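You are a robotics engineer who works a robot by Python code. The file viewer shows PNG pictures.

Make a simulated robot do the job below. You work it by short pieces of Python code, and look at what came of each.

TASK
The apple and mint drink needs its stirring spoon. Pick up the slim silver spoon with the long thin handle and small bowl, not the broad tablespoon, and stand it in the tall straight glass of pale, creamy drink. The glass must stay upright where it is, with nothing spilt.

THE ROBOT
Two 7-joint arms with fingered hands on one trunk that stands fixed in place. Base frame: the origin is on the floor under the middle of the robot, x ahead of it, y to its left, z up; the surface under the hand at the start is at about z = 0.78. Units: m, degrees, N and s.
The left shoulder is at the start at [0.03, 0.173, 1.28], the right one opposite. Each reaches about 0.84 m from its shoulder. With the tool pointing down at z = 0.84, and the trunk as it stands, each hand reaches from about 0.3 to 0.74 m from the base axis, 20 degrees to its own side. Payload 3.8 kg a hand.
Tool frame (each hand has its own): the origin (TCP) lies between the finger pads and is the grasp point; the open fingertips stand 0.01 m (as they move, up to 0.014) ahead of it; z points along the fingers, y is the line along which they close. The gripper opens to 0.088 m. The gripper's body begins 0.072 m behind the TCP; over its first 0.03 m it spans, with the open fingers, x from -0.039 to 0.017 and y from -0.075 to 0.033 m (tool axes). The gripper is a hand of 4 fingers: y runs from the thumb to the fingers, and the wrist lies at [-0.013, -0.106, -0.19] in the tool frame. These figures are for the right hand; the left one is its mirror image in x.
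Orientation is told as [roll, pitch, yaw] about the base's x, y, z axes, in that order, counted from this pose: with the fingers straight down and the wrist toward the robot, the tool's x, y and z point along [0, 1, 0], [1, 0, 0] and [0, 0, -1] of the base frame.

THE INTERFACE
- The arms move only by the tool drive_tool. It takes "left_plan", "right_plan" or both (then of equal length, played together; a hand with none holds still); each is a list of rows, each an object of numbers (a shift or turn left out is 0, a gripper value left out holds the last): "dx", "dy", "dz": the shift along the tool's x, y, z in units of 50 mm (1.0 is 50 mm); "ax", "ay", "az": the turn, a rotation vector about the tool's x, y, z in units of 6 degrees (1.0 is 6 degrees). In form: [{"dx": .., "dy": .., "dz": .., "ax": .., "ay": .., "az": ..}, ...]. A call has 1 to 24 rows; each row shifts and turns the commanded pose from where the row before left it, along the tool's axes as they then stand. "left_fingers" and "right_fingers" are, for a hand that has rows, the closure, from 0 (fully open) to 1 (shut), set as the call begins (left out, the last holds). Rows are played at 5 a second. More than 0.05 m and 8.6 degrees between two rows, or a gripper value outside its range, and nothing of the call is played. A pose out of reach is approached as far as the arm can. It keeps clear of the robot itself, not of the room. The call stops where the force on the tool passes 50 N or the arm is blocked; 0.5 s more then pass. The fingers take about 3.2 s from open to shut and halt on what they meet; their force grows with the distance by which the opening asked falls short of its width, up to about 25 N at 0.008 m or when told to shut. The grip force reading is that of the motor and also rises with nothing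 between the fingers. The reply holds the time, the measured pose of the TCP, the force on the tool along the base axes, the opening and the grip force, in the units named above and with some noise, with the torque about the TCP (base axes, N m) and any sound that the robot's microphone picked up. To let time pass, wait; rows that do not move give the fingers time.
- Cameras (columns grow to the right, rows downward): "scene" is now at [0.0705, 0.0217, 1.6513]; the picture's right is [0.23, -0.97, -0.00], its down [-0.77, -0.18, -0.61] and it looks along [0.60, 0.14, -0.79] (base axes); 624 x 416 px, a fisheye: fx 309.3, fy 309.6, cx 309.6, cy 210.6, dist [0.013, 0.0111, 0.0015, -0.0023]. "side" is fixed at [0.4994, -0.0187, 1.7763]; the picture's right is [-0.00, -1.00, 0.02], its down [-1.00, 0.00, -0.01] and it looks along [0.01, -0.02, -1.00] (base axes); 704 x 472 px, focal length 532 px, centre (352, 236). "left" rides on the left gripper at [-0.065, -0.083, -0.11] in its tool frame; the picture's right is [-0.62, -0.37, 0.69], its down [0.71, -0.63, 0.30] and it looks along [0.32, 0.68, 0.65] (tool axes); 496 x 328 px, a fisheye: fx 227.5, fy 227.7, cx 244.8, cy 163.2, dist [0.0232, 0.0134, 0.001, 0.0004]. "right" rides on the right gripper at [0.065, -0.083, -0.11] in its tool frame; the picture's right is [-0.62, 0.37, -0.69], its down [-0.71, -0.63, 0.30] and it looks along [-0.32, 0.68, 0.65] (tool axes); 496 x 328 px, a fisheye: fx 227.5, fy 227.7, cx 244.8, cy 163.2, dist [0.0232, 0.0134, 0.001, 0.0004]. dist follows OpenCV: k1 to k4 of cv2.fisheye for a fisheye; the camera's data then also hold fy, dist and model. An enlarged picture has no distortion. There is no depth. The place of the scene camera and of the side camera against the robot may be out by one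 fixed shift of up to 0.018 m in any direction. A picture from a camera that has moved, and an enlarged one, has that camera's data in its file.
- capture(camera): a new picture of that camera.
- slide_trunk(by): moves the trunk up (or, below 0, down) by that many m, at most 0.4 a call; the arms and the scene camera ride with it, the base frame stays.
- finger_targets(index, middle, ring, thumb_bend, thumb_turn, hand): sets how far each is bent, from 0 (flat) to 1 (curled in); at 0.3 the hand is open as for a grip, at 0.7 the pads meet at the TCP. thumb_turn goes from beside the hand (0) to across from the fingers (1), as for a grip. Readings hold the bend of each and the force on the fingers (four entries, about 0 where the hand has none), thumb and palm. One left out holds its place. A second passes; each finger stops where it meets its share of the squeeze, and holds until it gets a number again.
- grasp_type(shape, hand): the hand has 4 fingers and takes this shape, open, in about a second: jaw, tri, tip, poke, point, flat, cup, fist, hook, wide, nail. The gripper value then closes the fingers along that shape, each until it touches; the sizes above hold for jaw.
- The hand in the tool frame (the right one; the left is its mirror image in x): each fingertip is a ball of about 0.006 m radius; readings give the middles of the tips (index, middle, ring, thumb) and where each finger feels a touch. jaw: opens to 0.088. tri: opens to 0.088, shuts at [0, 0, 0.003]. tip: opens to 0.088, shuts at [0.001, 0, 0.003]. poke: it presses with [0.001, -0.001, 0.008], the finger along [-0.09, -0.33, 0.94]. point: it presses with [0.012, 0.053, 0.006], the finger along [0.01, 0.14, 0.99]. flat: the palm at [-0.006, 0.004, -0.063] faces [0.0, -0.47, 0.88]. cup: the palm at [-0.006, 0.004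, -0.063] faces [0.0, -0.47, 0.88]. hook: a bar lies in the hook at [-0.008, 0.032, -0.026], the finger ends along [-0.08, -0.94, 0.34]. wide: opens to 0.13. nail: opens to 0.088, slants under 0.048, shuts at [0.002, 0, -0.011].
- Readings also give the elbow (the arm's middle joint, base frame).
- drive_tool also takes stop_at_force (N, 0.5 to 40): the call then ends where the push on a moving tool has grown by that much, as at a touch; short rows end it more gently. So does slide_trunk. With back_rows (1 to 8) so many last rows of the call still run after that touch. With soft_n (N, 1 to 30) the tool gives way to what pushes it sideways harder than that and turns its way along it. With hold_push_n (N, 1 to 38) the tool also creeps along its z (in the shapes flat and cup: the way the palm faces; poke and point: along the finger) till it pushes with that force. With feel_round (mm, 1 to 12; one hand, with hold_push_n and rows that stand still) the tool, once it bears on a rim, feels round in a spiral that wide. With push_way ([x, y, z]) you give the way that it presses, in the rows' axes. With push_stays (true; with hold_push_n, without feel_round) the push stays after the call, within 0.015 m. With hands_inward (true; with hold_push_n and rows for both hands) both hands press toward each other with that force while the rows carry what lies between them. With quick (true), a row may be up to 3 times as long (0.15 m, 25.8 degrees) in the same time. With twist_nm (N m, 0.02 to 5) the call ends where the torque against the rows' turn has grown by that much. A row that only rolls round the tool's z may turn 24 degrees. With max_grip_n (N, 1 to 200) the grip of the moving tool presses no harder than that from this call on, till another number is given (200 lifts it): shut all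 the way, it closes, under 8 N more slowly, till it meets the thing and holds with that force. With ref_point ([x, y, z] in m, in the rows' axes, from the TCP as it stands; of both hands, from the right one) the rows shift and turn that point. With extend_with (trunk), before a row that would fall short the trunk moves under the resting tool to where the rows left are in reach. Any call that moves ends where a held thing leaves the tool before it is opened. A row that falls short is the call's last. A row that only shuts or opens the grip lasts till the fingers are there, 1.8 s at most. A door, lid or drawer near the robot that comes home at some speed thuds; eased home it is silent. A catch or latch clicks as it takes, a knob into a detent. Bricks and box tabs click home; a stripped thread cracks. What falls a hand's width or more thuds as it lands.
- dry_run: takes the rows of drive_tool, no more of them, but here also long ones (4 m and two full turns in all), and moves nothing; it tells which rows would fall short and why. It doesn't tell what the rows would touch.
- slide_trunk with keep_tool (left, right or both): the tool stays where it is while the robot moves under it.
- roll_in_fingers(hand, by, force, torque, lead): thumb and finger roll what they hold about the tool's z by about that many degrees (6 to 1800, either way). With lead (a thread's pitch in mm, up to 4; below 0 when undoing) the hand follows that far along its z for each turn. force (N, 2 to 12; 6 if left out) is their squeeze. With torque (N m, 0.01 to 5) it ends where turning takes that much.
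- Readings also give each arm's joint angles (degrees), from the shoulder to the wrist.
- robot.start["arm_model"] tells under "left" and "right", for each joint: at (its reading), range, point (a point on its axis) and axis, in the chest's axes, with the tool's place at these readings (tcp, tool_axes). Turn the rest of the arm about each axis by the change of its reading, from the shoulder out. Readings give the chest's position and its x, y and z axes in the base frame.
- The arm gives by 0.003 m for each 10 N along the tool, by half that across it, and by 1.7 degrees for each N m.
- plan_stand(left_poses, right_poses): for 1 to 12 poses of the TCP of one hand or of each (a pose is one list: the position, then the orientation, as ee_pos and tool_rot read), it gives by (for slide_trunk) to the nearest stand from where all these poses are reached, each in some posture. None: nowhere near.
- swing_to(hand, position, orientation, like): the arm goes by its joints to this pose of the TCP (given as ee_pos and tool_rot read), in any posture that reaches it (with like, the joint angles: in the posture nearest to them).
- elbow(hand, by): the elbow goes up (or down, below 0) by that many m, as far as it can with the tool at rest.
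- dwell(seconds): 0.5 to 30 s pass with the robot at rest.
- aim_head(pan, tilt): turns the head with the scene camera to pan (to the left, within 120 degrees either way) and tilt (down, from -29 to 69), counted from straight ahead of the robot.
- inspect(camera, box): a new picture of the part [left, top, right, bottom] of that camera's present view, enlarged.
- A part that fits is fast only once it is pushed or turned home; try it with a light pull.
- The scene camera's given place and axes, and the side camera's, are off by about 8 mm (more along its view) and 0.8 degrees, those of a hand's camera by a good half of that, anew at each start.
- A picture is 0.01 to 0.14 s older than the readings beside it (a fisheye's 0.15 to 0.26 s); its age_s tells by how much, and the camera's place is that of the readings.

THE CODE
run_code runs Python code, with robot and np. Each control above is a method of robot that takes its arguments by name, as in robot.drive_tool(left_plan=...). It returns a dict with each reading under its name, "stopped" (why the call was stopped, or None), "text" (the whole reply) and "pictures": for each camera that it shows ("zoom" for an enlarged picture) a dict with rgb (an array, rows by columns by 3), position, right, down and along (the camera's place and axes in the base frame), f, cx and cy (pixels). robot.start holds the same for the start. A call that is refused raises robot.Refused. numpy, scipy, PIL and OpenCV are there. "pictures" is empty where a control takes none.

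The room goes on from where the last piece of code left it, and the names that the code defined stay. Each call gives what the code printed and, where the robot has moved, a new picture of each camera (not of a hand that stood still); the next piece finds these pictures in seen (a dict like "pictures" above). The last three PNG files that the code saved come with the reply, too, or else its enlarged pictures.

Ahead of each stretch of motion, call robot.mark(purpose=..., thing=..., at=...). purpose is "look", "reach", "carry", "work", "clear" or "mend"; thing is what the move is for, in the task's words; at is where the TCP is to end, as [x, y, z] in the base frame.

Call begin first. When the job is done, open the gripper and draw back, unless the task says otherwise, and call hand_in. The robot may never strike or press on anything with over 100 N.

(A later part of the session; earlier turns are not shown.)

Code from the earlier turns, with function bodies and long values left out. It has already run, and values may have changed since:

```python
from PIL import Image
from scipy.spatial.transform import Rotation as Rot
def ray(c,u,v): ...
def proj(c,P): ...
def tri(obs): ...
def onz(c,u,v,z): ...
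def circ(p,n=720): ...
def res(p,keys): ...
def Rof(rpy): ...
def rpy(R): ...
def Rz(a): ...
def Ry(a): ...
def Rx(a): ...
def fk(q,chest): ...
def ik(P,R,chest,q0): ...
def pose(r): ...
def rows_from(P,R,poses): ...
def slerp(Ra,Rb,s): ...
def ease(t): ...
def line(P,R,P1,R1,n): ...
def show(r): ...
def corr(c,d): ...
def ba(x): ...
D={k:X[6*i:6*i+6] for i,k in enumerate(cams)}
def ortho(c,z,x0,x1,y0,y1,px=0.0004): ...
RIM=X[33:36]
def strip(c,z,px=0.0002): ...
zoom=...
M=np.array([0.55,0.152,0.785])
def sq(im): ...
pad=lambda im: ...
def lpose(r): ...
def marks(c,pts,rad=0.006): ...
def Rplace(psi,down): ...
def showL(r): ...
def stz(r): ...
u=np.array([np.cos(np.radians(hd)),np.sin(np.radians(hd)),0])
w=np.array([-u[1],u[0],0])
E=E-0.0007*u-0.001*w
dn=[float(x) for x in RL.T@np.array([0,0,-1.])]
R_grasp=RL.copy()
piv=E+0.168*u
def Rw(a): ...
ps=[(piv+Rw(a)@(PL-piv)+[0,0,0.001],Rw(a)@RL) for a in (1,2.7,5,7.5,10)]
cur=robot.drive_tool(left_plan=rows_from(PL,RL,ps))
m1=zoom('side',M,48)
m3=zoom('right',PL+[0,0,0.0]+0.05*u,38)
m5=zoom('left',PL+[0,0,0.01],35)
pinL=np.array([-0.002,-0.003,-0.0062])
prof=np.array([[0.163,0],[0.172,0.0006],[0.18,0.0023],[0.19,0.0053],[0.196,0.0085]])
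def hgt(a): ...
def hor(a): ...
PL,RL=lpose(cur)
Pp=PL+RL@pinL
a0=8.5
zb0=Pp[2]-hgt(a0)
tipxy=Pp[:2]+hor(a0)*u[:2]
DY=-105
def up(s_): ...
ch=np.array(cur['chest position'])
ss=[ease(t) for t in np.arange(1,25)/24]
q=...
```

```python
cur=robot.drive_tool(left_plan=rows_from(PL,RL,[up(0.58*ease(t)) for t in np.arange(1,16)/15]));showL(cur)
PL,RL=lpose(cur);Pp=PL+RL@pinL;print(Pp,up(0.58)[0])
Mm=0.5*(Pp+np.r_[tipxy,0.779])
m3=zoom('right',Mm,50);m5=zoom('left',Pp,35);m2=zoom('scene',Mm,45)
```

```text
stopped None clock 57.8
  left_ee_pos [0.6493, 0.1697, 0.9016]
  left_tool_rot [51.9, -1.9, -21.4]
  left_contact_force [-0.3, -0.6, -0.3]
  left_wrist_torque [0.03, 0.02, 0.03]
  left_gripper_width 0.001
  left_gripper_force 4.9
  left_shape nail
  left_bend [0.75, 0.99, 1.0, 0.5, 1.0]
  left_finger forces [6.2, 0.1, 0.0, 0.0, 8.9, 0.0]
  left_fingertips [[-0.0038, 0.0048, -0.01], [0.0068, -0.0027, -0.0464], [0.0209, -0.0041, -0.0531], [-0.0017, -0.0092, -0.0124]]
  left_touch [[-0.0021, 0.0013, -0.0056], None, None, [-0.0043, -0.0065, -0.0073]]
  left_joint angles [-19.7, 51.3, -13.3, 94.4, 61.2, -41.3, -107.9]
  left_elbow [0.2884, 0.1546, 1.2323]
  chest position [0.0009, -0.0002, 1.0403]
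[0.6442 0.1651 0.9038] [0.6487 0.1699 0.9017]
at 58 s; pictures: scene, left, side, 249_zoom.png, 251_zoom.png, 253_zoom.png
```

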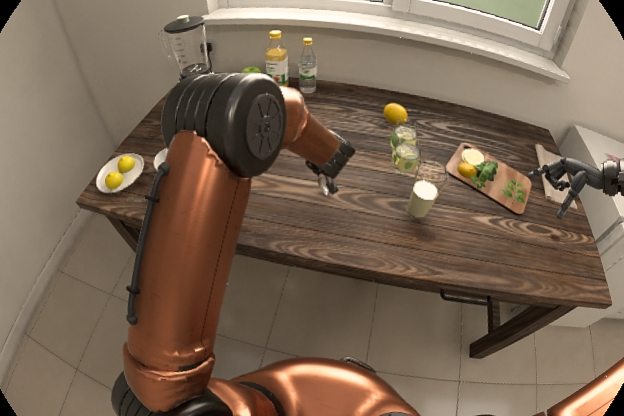

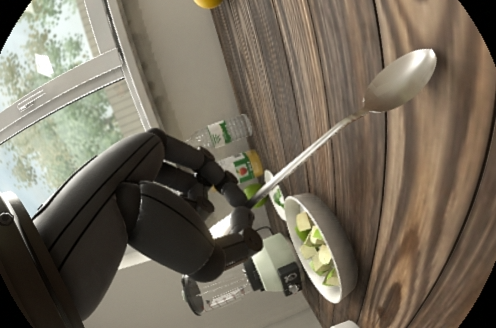

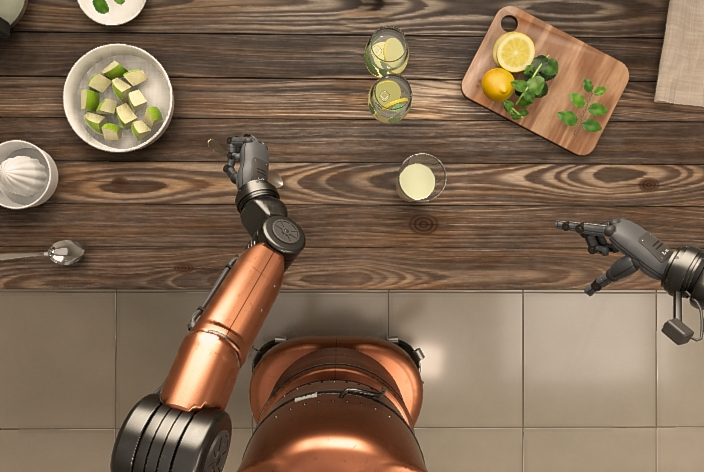

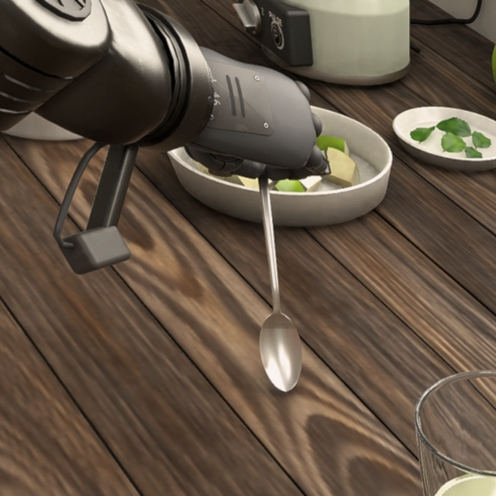

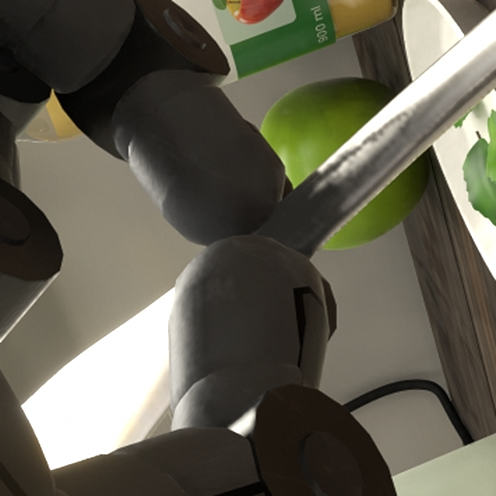

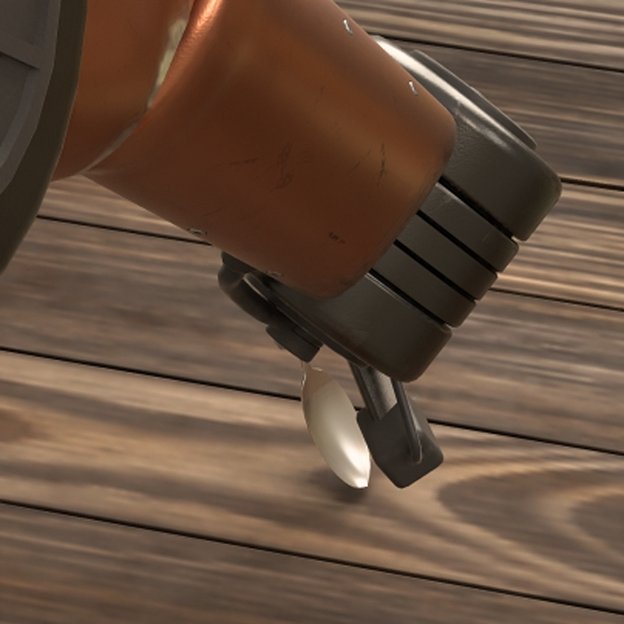

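```python
hl=corr(seen['left'],D['left'])
tp,e=tri([(m3,286,391),(m2,363,487),(hl,435,51)]);print('tip',tp,e,RL.T@(tp-PL),np.linalg.norm(tp-Pp))
print(tri([(m3,286,391),(m2,363,487)]))
nk,e=tri([(m3,277,313),(m2,306,366),(hl,363,111)]);print('neck',nk,e,RL.T@(nk-PL),np.linalg.norm(nk-Pp))
dv=(tp-Pp)/np.linalg.norm(tp-Pp);print('elev',np.degrees(np.arcsin(-dv[2])),'dir in tool',RL.T@dv)
m1=zoom('side',Pp,30);m6=zoom('left',Pp,60)
```

```text
tip [0.6063 0.0965 0.7799] [0.0003, 0.001, 0.0012] [-0.1472 -0.0174  0.0088] 0.14665249891203924
(array([0.6069, 0.0964, 0.78  ]), [0.0004, 0.0004])
neck [0.6206 0.123  0.8269] [0.003, 0.0015, 0.0016] [-0.0918 -0.0121  0.0035] 0.09078415216380024
elev 57.654566502590455 dir in tool [-0.9899 -0.0981  0.1022]
at 58 s; pictures: 256_zoom.png, 258_zoom.png
```

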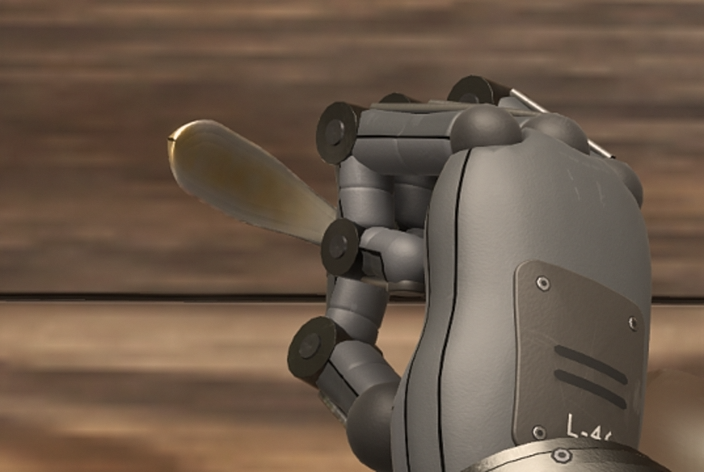

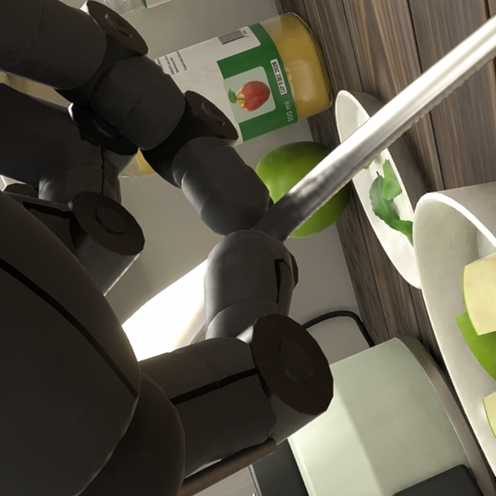

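```python
dt_=RL.T@dv;Lh=np.linalg.norm(tp-Pp)
ax=np.cross(dv,[0,0,-1.]);ang=np.arcsin(np.linalg.norm(ax));ax/=np.linalg.norm(ax)
ps=[]
for t in np.arange(1,12)/11:
    s_=ease(t)
    r_=Rz(-44*s_)@Rot.from_rotvec(ax*ang*s_).as_matrix()@RL
    d_=r_@dt_
    pp=tp-Lh*d_+[0,0,0.001+0.022*t**3.5]
    ps.append((pp-r_@pinL,r_))
d=robot.dry_run(left_plan=rows_from(PL,RL,ps));print(d['text'])
if d['text'].startswith('every row'):
    cur=robot.drive_tool(left_plan=rows_from(PL,RL,ps),max_grip_n=4);showL(cur)
    PL,RL=lpose(cur);Pp=PL+RL@pinL;Mm=Pp-[0,0,0.055]
    m3=zoom('right',Mm,50);m5=zoom('left',Pp,35);m2=zoom('scene',Mm,45)
```

```text
every row is in reach
left fingertips at the last pose, as now bent (base frame): [[0.605, 0.088, 0.95], [0.568, 0.082, 0.965], [0.563, 0.084, 0.979], [0.598, 0.101, 0.951]]
stopped None clock 60.6
  left_ee_pos [0.6151, 0.0977, 0.9518]
  left_tool_rot [83.9, -5.7, -67.5]
  left_contact_force [0.0, 0.1, 0.4]
  left_wrist_torque [0.03, -0.02, -0.03]
  left_gripper_width 0.0011
  left_gripper_force 4.1
  left_shape nail
  left_bend [0.75, 0.99, 1.0, 0.5, 1.0]
  left_finger forces [11.3, 0.1, 0.1, 0.0, 10.3, 0.0]
  left_fingertips [[-0.0022, 0.0041, -0.0087], [0.0068, -0.0027, -0.0464], [0.0209, -0.0041, -0.0531], [-0.0024, -0.0094, -0.0115]]
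  left_touch [[-0.0007, 0.0011, -0.0059], None, None, [-0.0031, -0.0061, -0.0074]]
  left_joint angles [-15.7, 46.8, -14.6, 118.7, -9.6, -70.0, -88.0]
  left_elbow [0.2805, 0.1844, 1.2435]
  chest position [0.0009, -0.0002, 1.0403]
at 61 s; pictures: scene, left, side, 262_zoom.png, 264_zoom.png, 266_zoom.png
```

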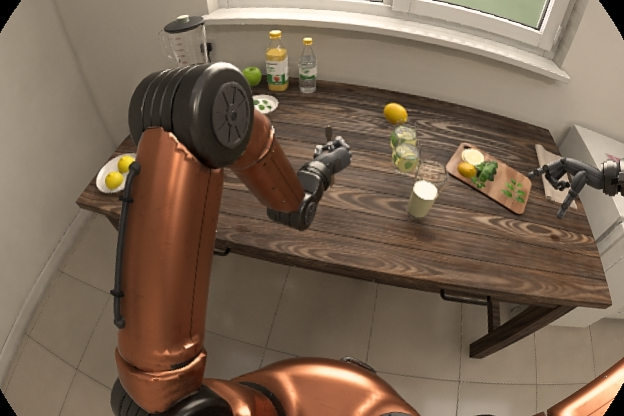

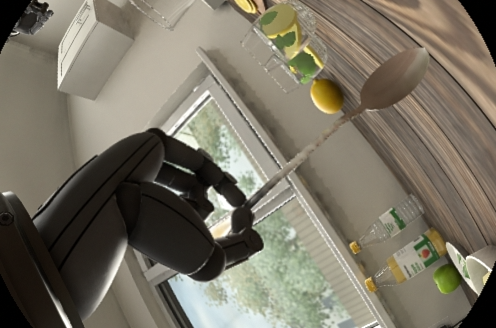

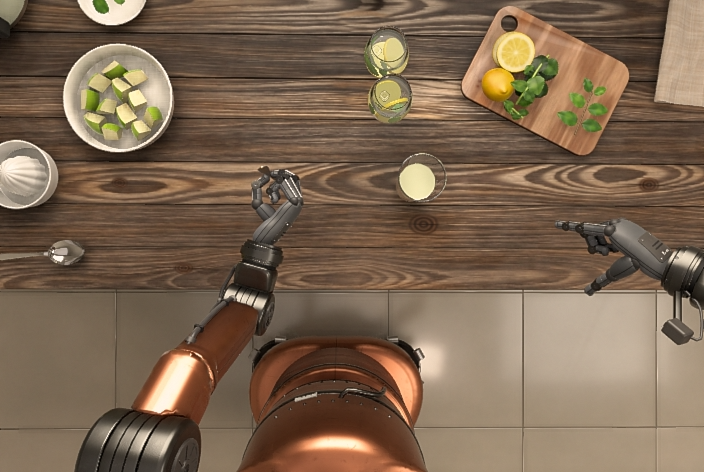

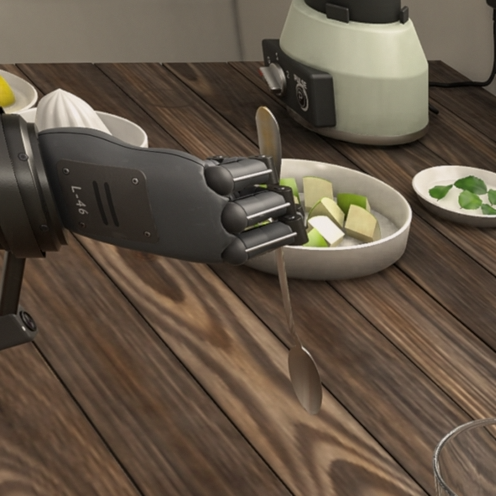

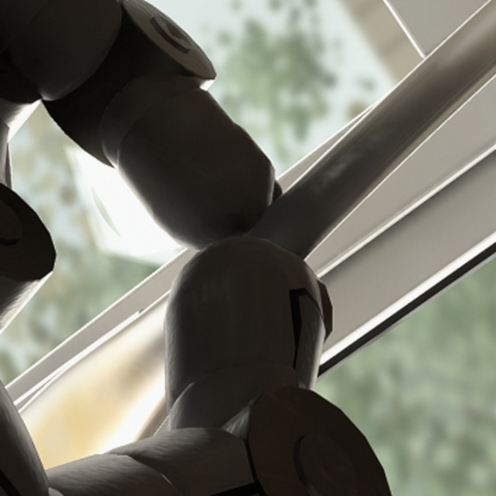

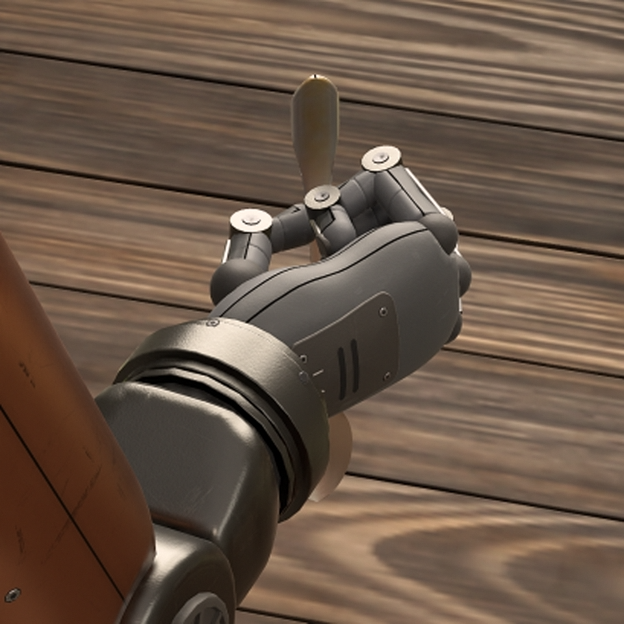

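```python
hl=corr(seen['left'],D['left'])
tp,e=tri([(m3,316,414),(hl,425,48)]);print('tip',tp,e,RL.T@(tp-PL),np.linalg.norm(tp-Pp),Pp)
en,e=tri([(m3,262,107),(m2,315,75)]);print('end',en,e,np.linalg.norm(en-Pp))
tipT=RL.T@(tp-PL)
Rp=Rz(-17)@RL
goal=RIM+[0,0,0.02]
B=np.array([tp,tp+[0,0,0.15],[goal[0],goal[1]+0.12,goal[2]+0.035],goal])
ps=[];n=20
for t in np.arange(1,n+1)/n:
    s_=0.25*t+0.75*(3*t*t-2*t**3)
    b=(1-s_)**3*B[0]+3*(1-s_)**2*s_*B[1]+3*(1-s_)*s_**2*B[2]+s_**3*B[3]
    r_=slerp(RL,Rp,s_);ps.append((b-r_@tipT,r_))
    if np.linalg.norm(b[:2]-RIM[:2])<0.09: assert b[2]>RIM[2]+0.018,b
d=robot.dry_run(left_plan=rows_from(PL,RL,ps+[(ps[-1][0]-[0,0,0.16],Rp)]));print(d['text'])
if d['text'].startswith('every row') and abs(np.linalg.norm(tp-Pp)-0.146)<0.008:
    robot.mark(purpose='carry',thing='slim silver spoon',at=[float(x) for x in ps[-1][0]-[0,0,0.15]])
    cur=robot.drive_tool(left_plan=rows_from(PL,RL,ps));showL(cur)
    PL,RL=lpose(cur);Pp=PL+RL@pinL;Mm=Pp-[0,0,0.09]
    m3=zoom('right',Mm,85);m1=zoom('side',Pp-[0,0,0.07],45);m2=zoom('scene',Mm,60)
```

```text
tip [0.611  0.0917 0.8026] [0.0002, 0.0002] [-0.1486 -0.0109  0.0098] 0.14771112350266646 [0.6081 0.0979 0.9502]
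end [0.6081 0.1023 1.0004] [0.0016, 0.0016] 0.05042618944955238
every row is in reach
left fingertips at the last pose, as now bent (base frame): [[0.595, -0.147, 0.939], [0.559, -0.142, 0.952], [0.554, -0.139, 0.966], [0.592, -0.132, 0.938]]
stopped None clock 65.1
  left_ee_pos [0.6064, -0.1386, 1.0991]
  left_tool_rot [83.9, -5.9, -84.5]
  left_contact_force [0.5, -0.4, -0.3]
  left_wrist_torque [0.02, 0.0, -0.02]
  left_gripper_width 0.0011
  left_gripper_force 3.3
  left_shape nail
  left_bend [0.75, 0.99, 1.0, 0.5, 1.0]
  left_finger forces [12.5, 0.0, 0.1, 0.0, 12.1, 0.0]
  left_fingertips [[-0.0022, 0.0041, -0.0087], [0.0068, -0.0027, -0.0464], [0.0209, -0.0041, -0.0531], [-0.0024, -0.0094, -0.0115]]
  left_touch [[-0.0014, 0.0014, -0.0059], None, None, [-0.0033, -0.0066, -0.0057]]
  left_joint angles [-37.0, 41.7, -6.8, 101.8, 1.5, -41.5, -95.3]
  left_elbow [0.2247, 0.1154, 1.2913]
  chest position [0.0008, -0.0003, 1.0402]
at 65 s; pictures: scene, left, side, 271_zoom.png, 273_zoom.png, 275_zoom.png
```

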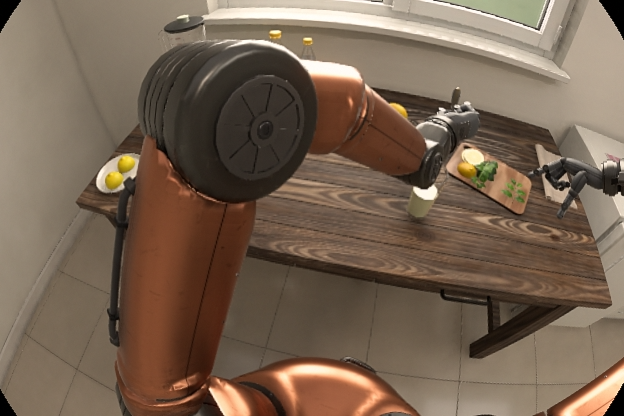

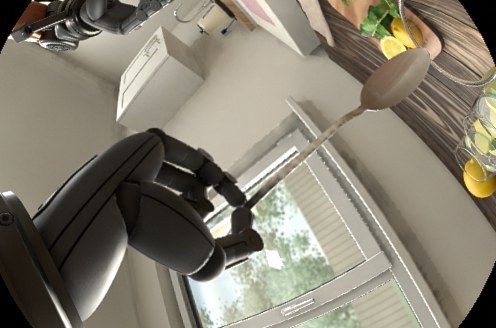

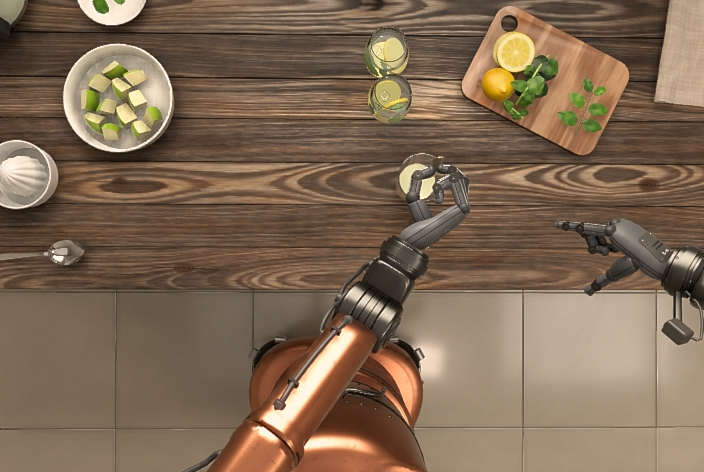

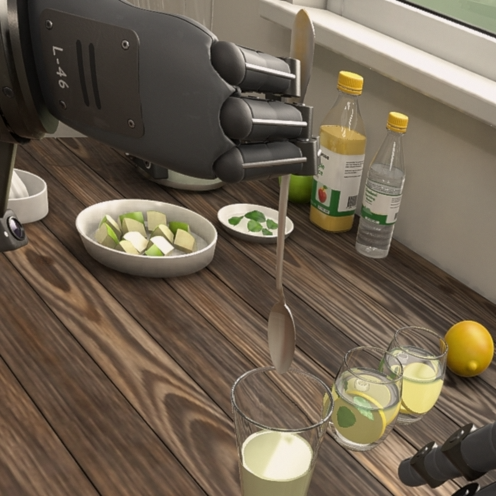

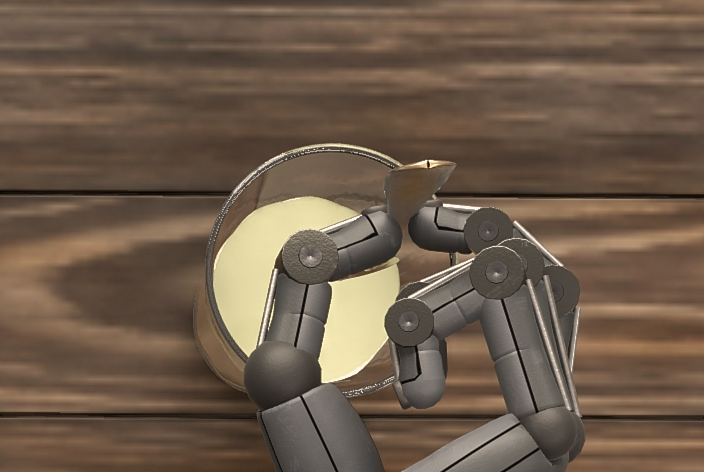

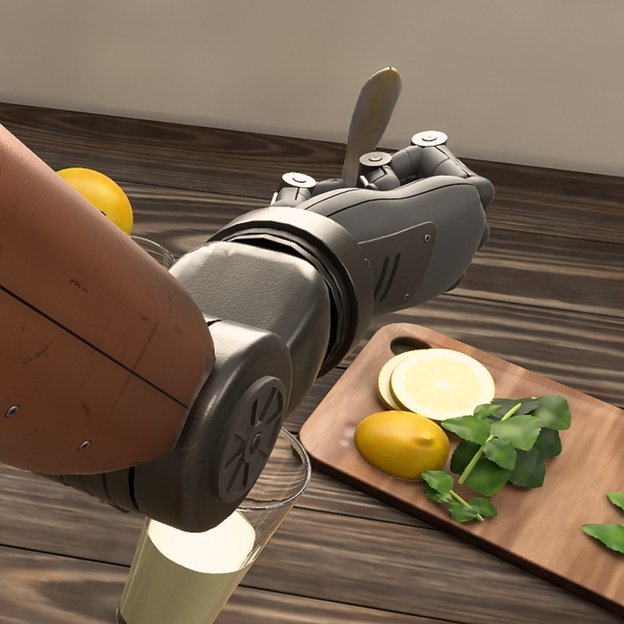

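```python
hl=corr(seen['left'],D['left'])
tp,e=tri([(m3,282,374),(hl,427,49)]);print('tip',tp,e,RL.T@(tp-PL),np.linalg.norm(tp-Pp),Pp)
assert np.linalg.norm(tp[:2]-RIM[:2])<0.008
fw=RL[:,2].copy();fw[2]=0;fw/=np.linalg.norm(fw);axl=np.cross([0,0,1.],fw)
R1=Rot.from_rotvec(axl*np.radians(10)).as_matrix()@RL
tip0=PL+RL@tipT
tip1=RIM-0.011*fw;tip1[2]=0.952+(R1@(tipT-pinL))[2]
print(tip1,tip1-R1@(tipT-pinL))
ps=[];n=14
for t in np.arange(1,n+1)/n:
    s_=0.25*t+0.75*(3*t*t-2*t**3);r_=slerp(RL,R1,s_)
    ps.append((tip0+(tip1-tip0)*s_-r_@tipT,r_))
d=robot.dry_run(left_plan=rows_from(PL,RL,ps));print(d['text'])
if d['text'].startswith('every row'):
    cur=robot.drive_tool(left_plan=rows_from(PL,RL,ps));showL(cur)
    PL,RL=lpose(cur);Pp=PL+RL@pinL;print(Pp)
    m3=zoom('right',Pp-[0,0,0.05],60);m1=zoom('side',Pp,40);m5=zoom('left',RIM,90)
```

```text
tip [ 0.6014 -0.1431  0.9495] [0.0007, 0.0007] [-0.1489 -0.0114  0.0105] 0.1481096587399169 [ 0.5998 -0.1364  1.0975]
[ 0.5915 -0.1459  0.8066] [ 0.616  -0.1365  0.952 ]
every row is in reach
left fingertips at the last pose, as now bent (base frame): [[0.612, -0.147, 0.954], [0.578, -0.142, 0.973], [0.576, -0.138, 0.988], [0.608, -0.132, 0.954]]
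stopped None clock 68.2
  left_ee_pos [0.6224, -0.1405, 0.9536]
  left_tool_rot [74.1, -5.9, -83.4]
  left_contact_force [-0.8, 0.2, 0.1]
  left_wrist_torque [-0.03, -0.02, 0.0]
  left_gripper_width 0.0011
  left_gripper_force 4.0
  left_shape nail
  left_bend [0.75, 0.99, 1.0, 0.5, 1.0]
  left_finger forces [12.2, 0.1, 0.0, 0.0, 12.9, 0.1]
  left_fingertips [[-0.0022, 0.0041, -0.0087], [0.0068, -0.0027, -0.0464], [0.0209, -0.0041, -0.0531], [-0.0024, -0.0094, -0.0115]]
  left_touch [[-0.0008, 0.0009, -0.006], None, None, [-0.003, -0.0058, -0.0054]]
  left_joint angles [-30.4, 56.9, -5.4, 98.1, -2.8, -45.7, -87.5]
  left_elbow [0.2835, 0.0895, 1.2256]
  chest position [0.0009, 0.0001, 1.0383]
[ 0.6156 -0.1383  0.9531]
at 68 s; pictures: scene, left, side, 280_zoom.png, 282_zoom.png, 284_zoom.png
```

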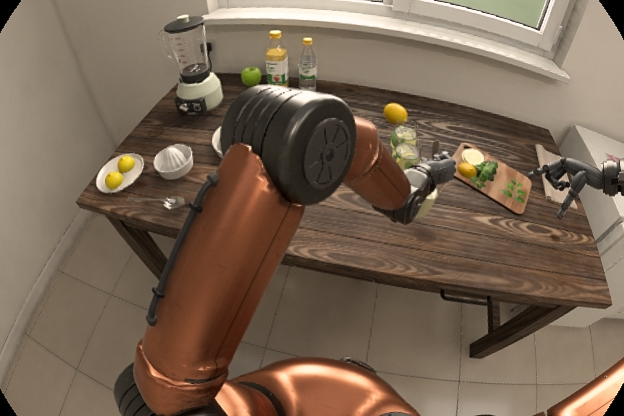

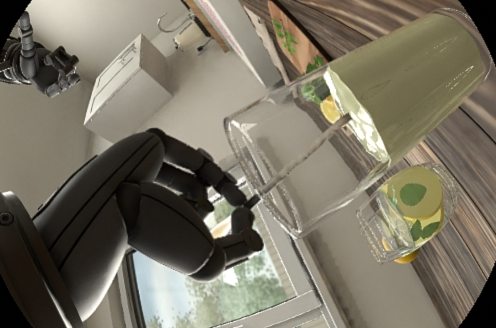

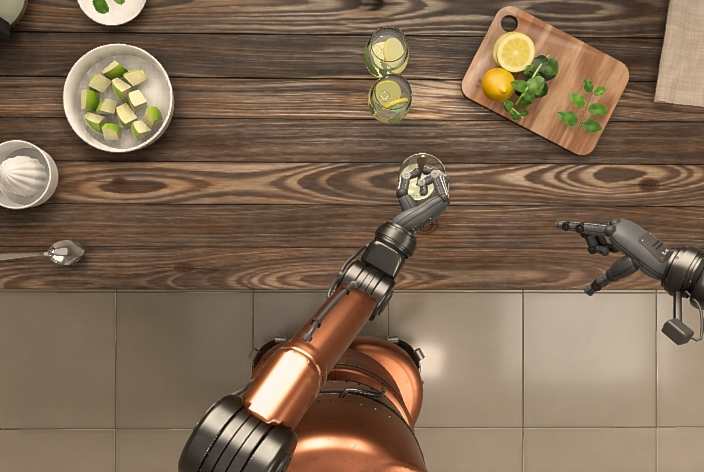

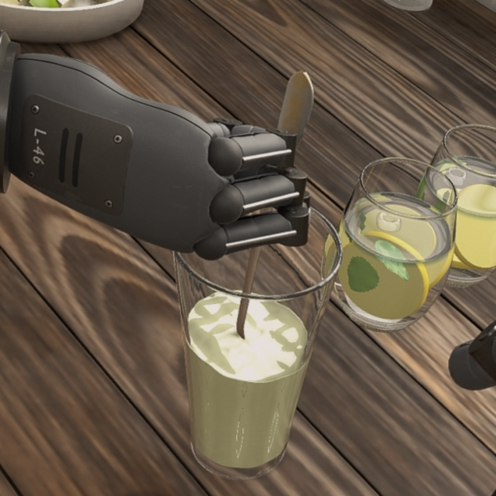

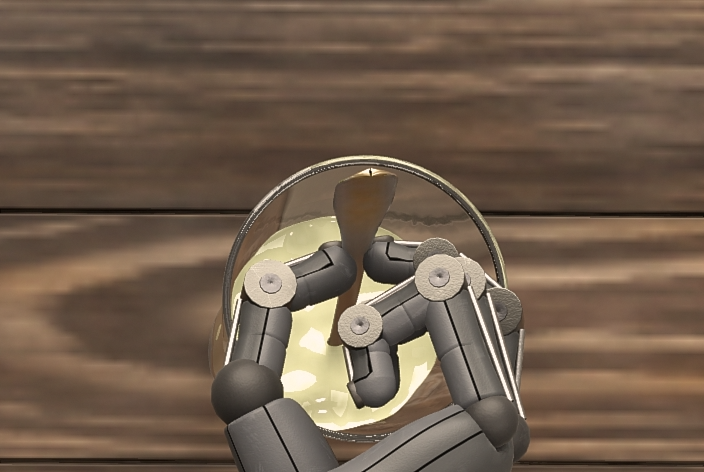

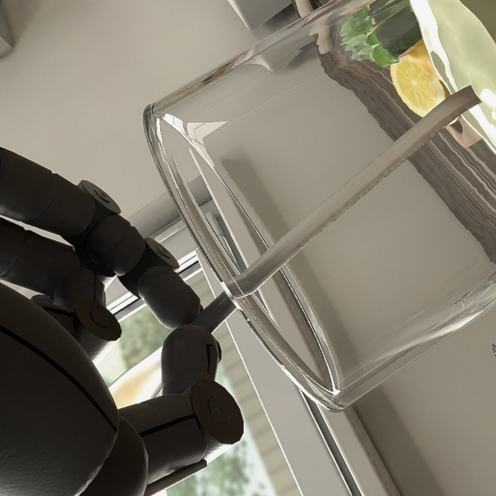

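```python
R2=Rot.from_rotvec(axl*np.radians(3)).as_matrix()@RL
P2=Pp+[0,0,-0.0085]+0.006*fw-R2@pinL
cur=robot.drive_tool(left_plan=rows_from(PL,RL,line(PL,RL,P2,R2,3)),stop_at_force=2.5)
print(cur['stopped'],cur['left_ee_pos'],cur['left_contact_force'],cur['left_finger forces'])
PL,RL=lpose(cur)
Pend=PL-0.13*fw+np.array([0,0.13,0.09])
robot.mark(purpose='clear',thing='slim silver spoon',at=[float(x) for x in Pend])
cur=robot.drive_tool(left_plan=[dict(dx=0.0)]*3,left_fingers=0.68);showL(cur)
m3=zoom('right',RIM-[0,0,0.04],60);m1=zoom('side',RIM,40);m5=zoom('left',RIM,90)
```

```text
None [0.628, -0.1404, 0.9433] [0.3, 0.7, -1.8] [12.1, 0.0, 0.0, 0.0, 13.0, 0.0]
stopped None clock 70.6
  left_ee_pos [0.6279, -0.1403, 0.9436]
  left_tool_rot [71.0, -5.5, -83.1]
  left_contact_force [0.2, -0.3, 0.1]
  left_mean force [-0.18, 0.02, -0.31]
  left_wrist_torque [0.03, 0.0, -0.03]
  left_gripper_width 0.0292
  left_gripper_force 0.0
  left_shape nail
  left_bend [0.66, 0.93, 0.95, 0.5, 1.0]
  left_finger forces [0.1, 0.0, 0.0, 0.1, 0.1, 0.0]
  left_fingertips [[-0.0009, 0.0212, -0.0098], [0.0069, -0.0028, -0.0396], [0.021, -0.0063, -0.0468], [-0.0007, -0.0215, -0.0114]]
  left_joint angles [-29.5, 57.5, -4.9, 96.2, -3.2, -42.1, -86.0]
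  left_elbow [0.2852, 0.0888, 1.2234]
  chest position [0.0008, 0.0001, 1.0383]
at 71 s; pictures: scene, left, side, 289_zoom.png, 291_zoom.png, 293_zoom.png
```

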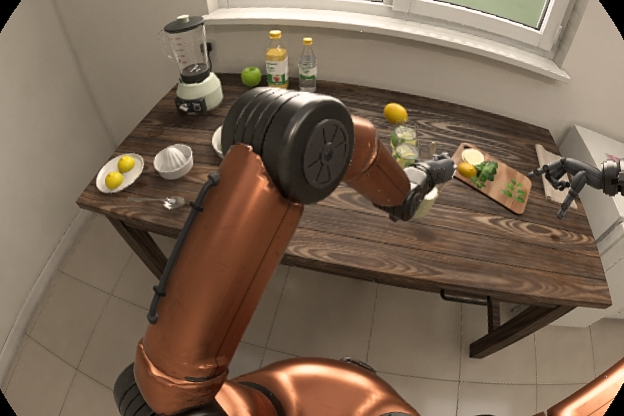

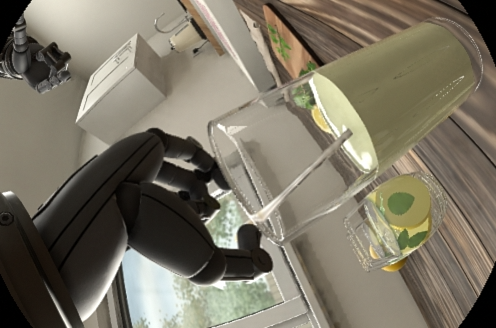

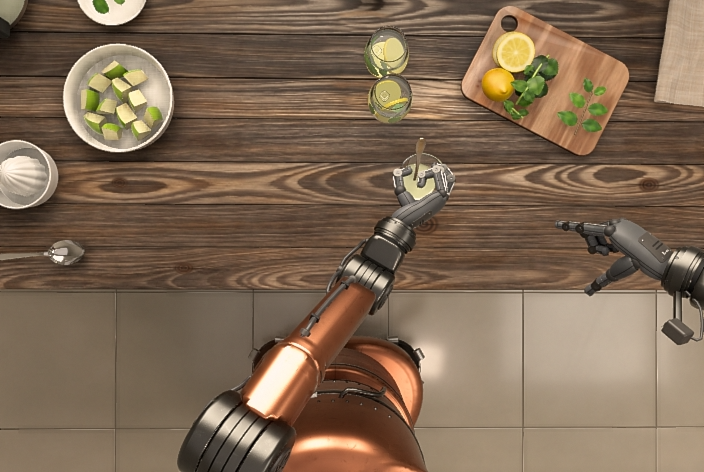

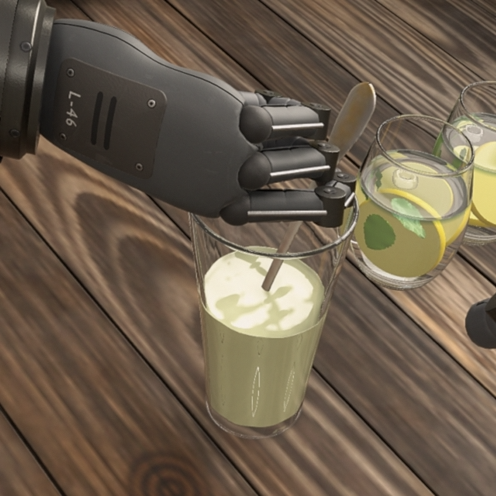

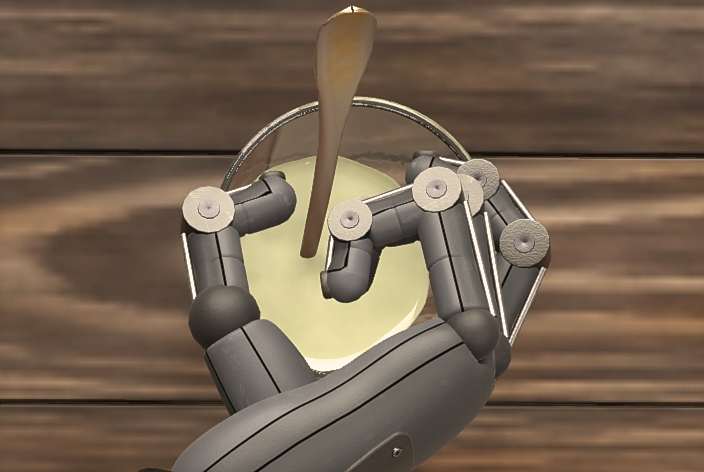

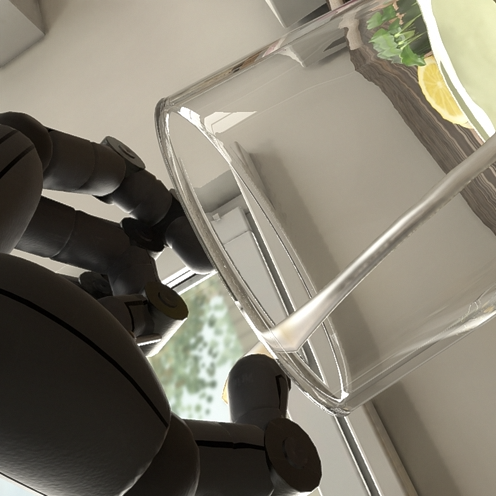

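```python
PL,RL=lpose(cur)
Pend=np.array([0.52,-0.05,1.04])
robot.mark(purpose='clear',thing='slim silver spoon',at=[float(x) for x in Pend])
C=PL-0.06*fw+[0,0,0.06]
n=14;ps=[]
for t in np.arange(1,n+1)/n:
    s_=ease(t);ps.append(((1-s_)**2*PL+2*s_*(1-s_)*C+s_**2*Pend,RL))
d=robot.dry_run(left_plan=rows_from(PL,RL,ps));print(d['text'])
if d['text'].startswith('every row'):
    cur=robot.drive_tool(left_plan=rows_from(PL,RL,ps),left_fingers=0.0);showL(cur)
    m3=zoom('right',RIM-[0,0,0.05],65);zz=robot.inspect(camera='side',box=[370,130,470,220]);m5=zoom('left',RIM-[0,0,0.03],70)
```

```text
every row is in reach
left fingertips at the last pose, as now bent (base frame): [[0.513, -0.071, 1.046], [0.484, -0.049, 1.061], [0.482, -0.045, 1.076], [0.506, -0.03, 1.042]]
stopped None clock 73.9
  left_ee_pos [0.5202, -0.0515, 1.0407]
  left_tool_rot [71.1, -5.5, -83.1]
  left_contact_force [-0.5, -0.3, -1.0]
  left_wrist_torque [0.0, 0.02, 0.0]
  left_gripper_width 0.078
  left_gripper_force 0.1
  left_shape nail
  left_bend [0.31, 0.93, 0.95, 0.33, 0.97]
  left_finger forces [0.0, 0.0, 0.0, 0.0, 0.0, 0.1]
  left_fingertips [[0.0001, 0.0489, 0.0021], [0.0069, -0.0028, -0.0396], [0.021, -0.0063, -0.0468], [0.0001, -0.05, 0.0008]]
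  left_joint angles [-32.1, 27.3, -6.9, 128.0, -3.8, -43.7, -86.9]
  left_elbow [0.1849, 0.1807, 1.3277]
  chest position [0.0008, 0.0001, 1.0383]
at 74 s; pictures: scene, left, side, 298_zoom.png, 299_zoom.png, 301_zoom.png
```

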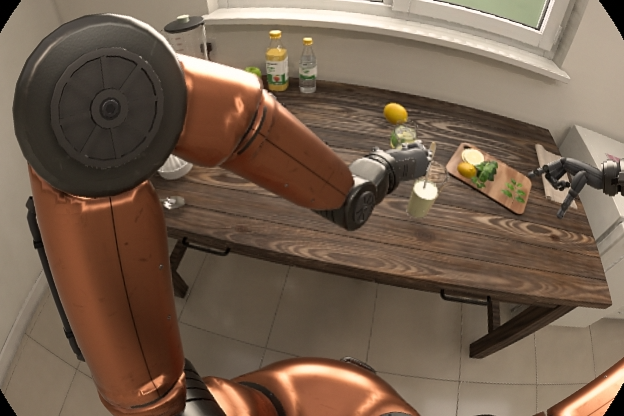

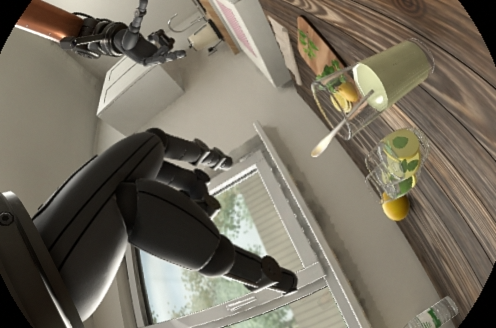

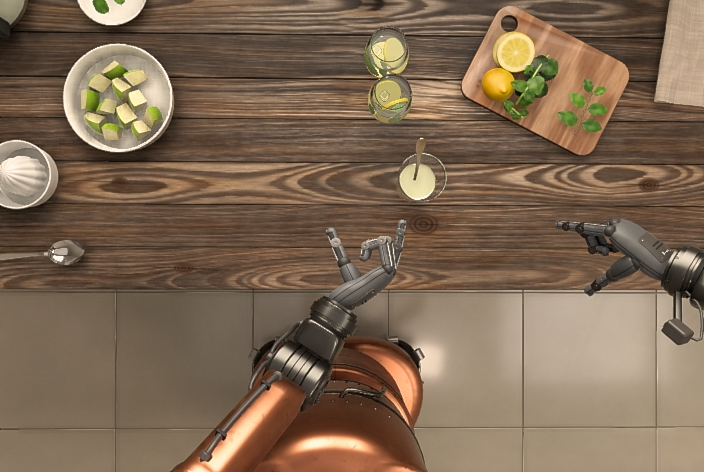

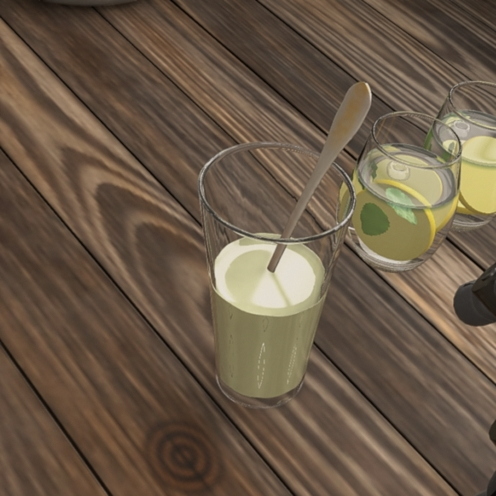

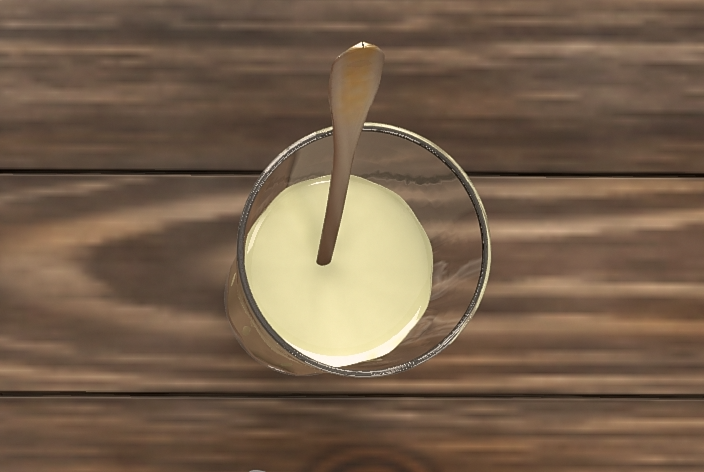

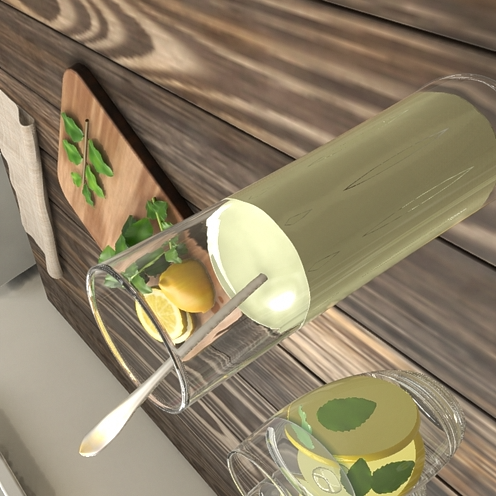

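Request:
hand_in()

```text
Handed in.
```

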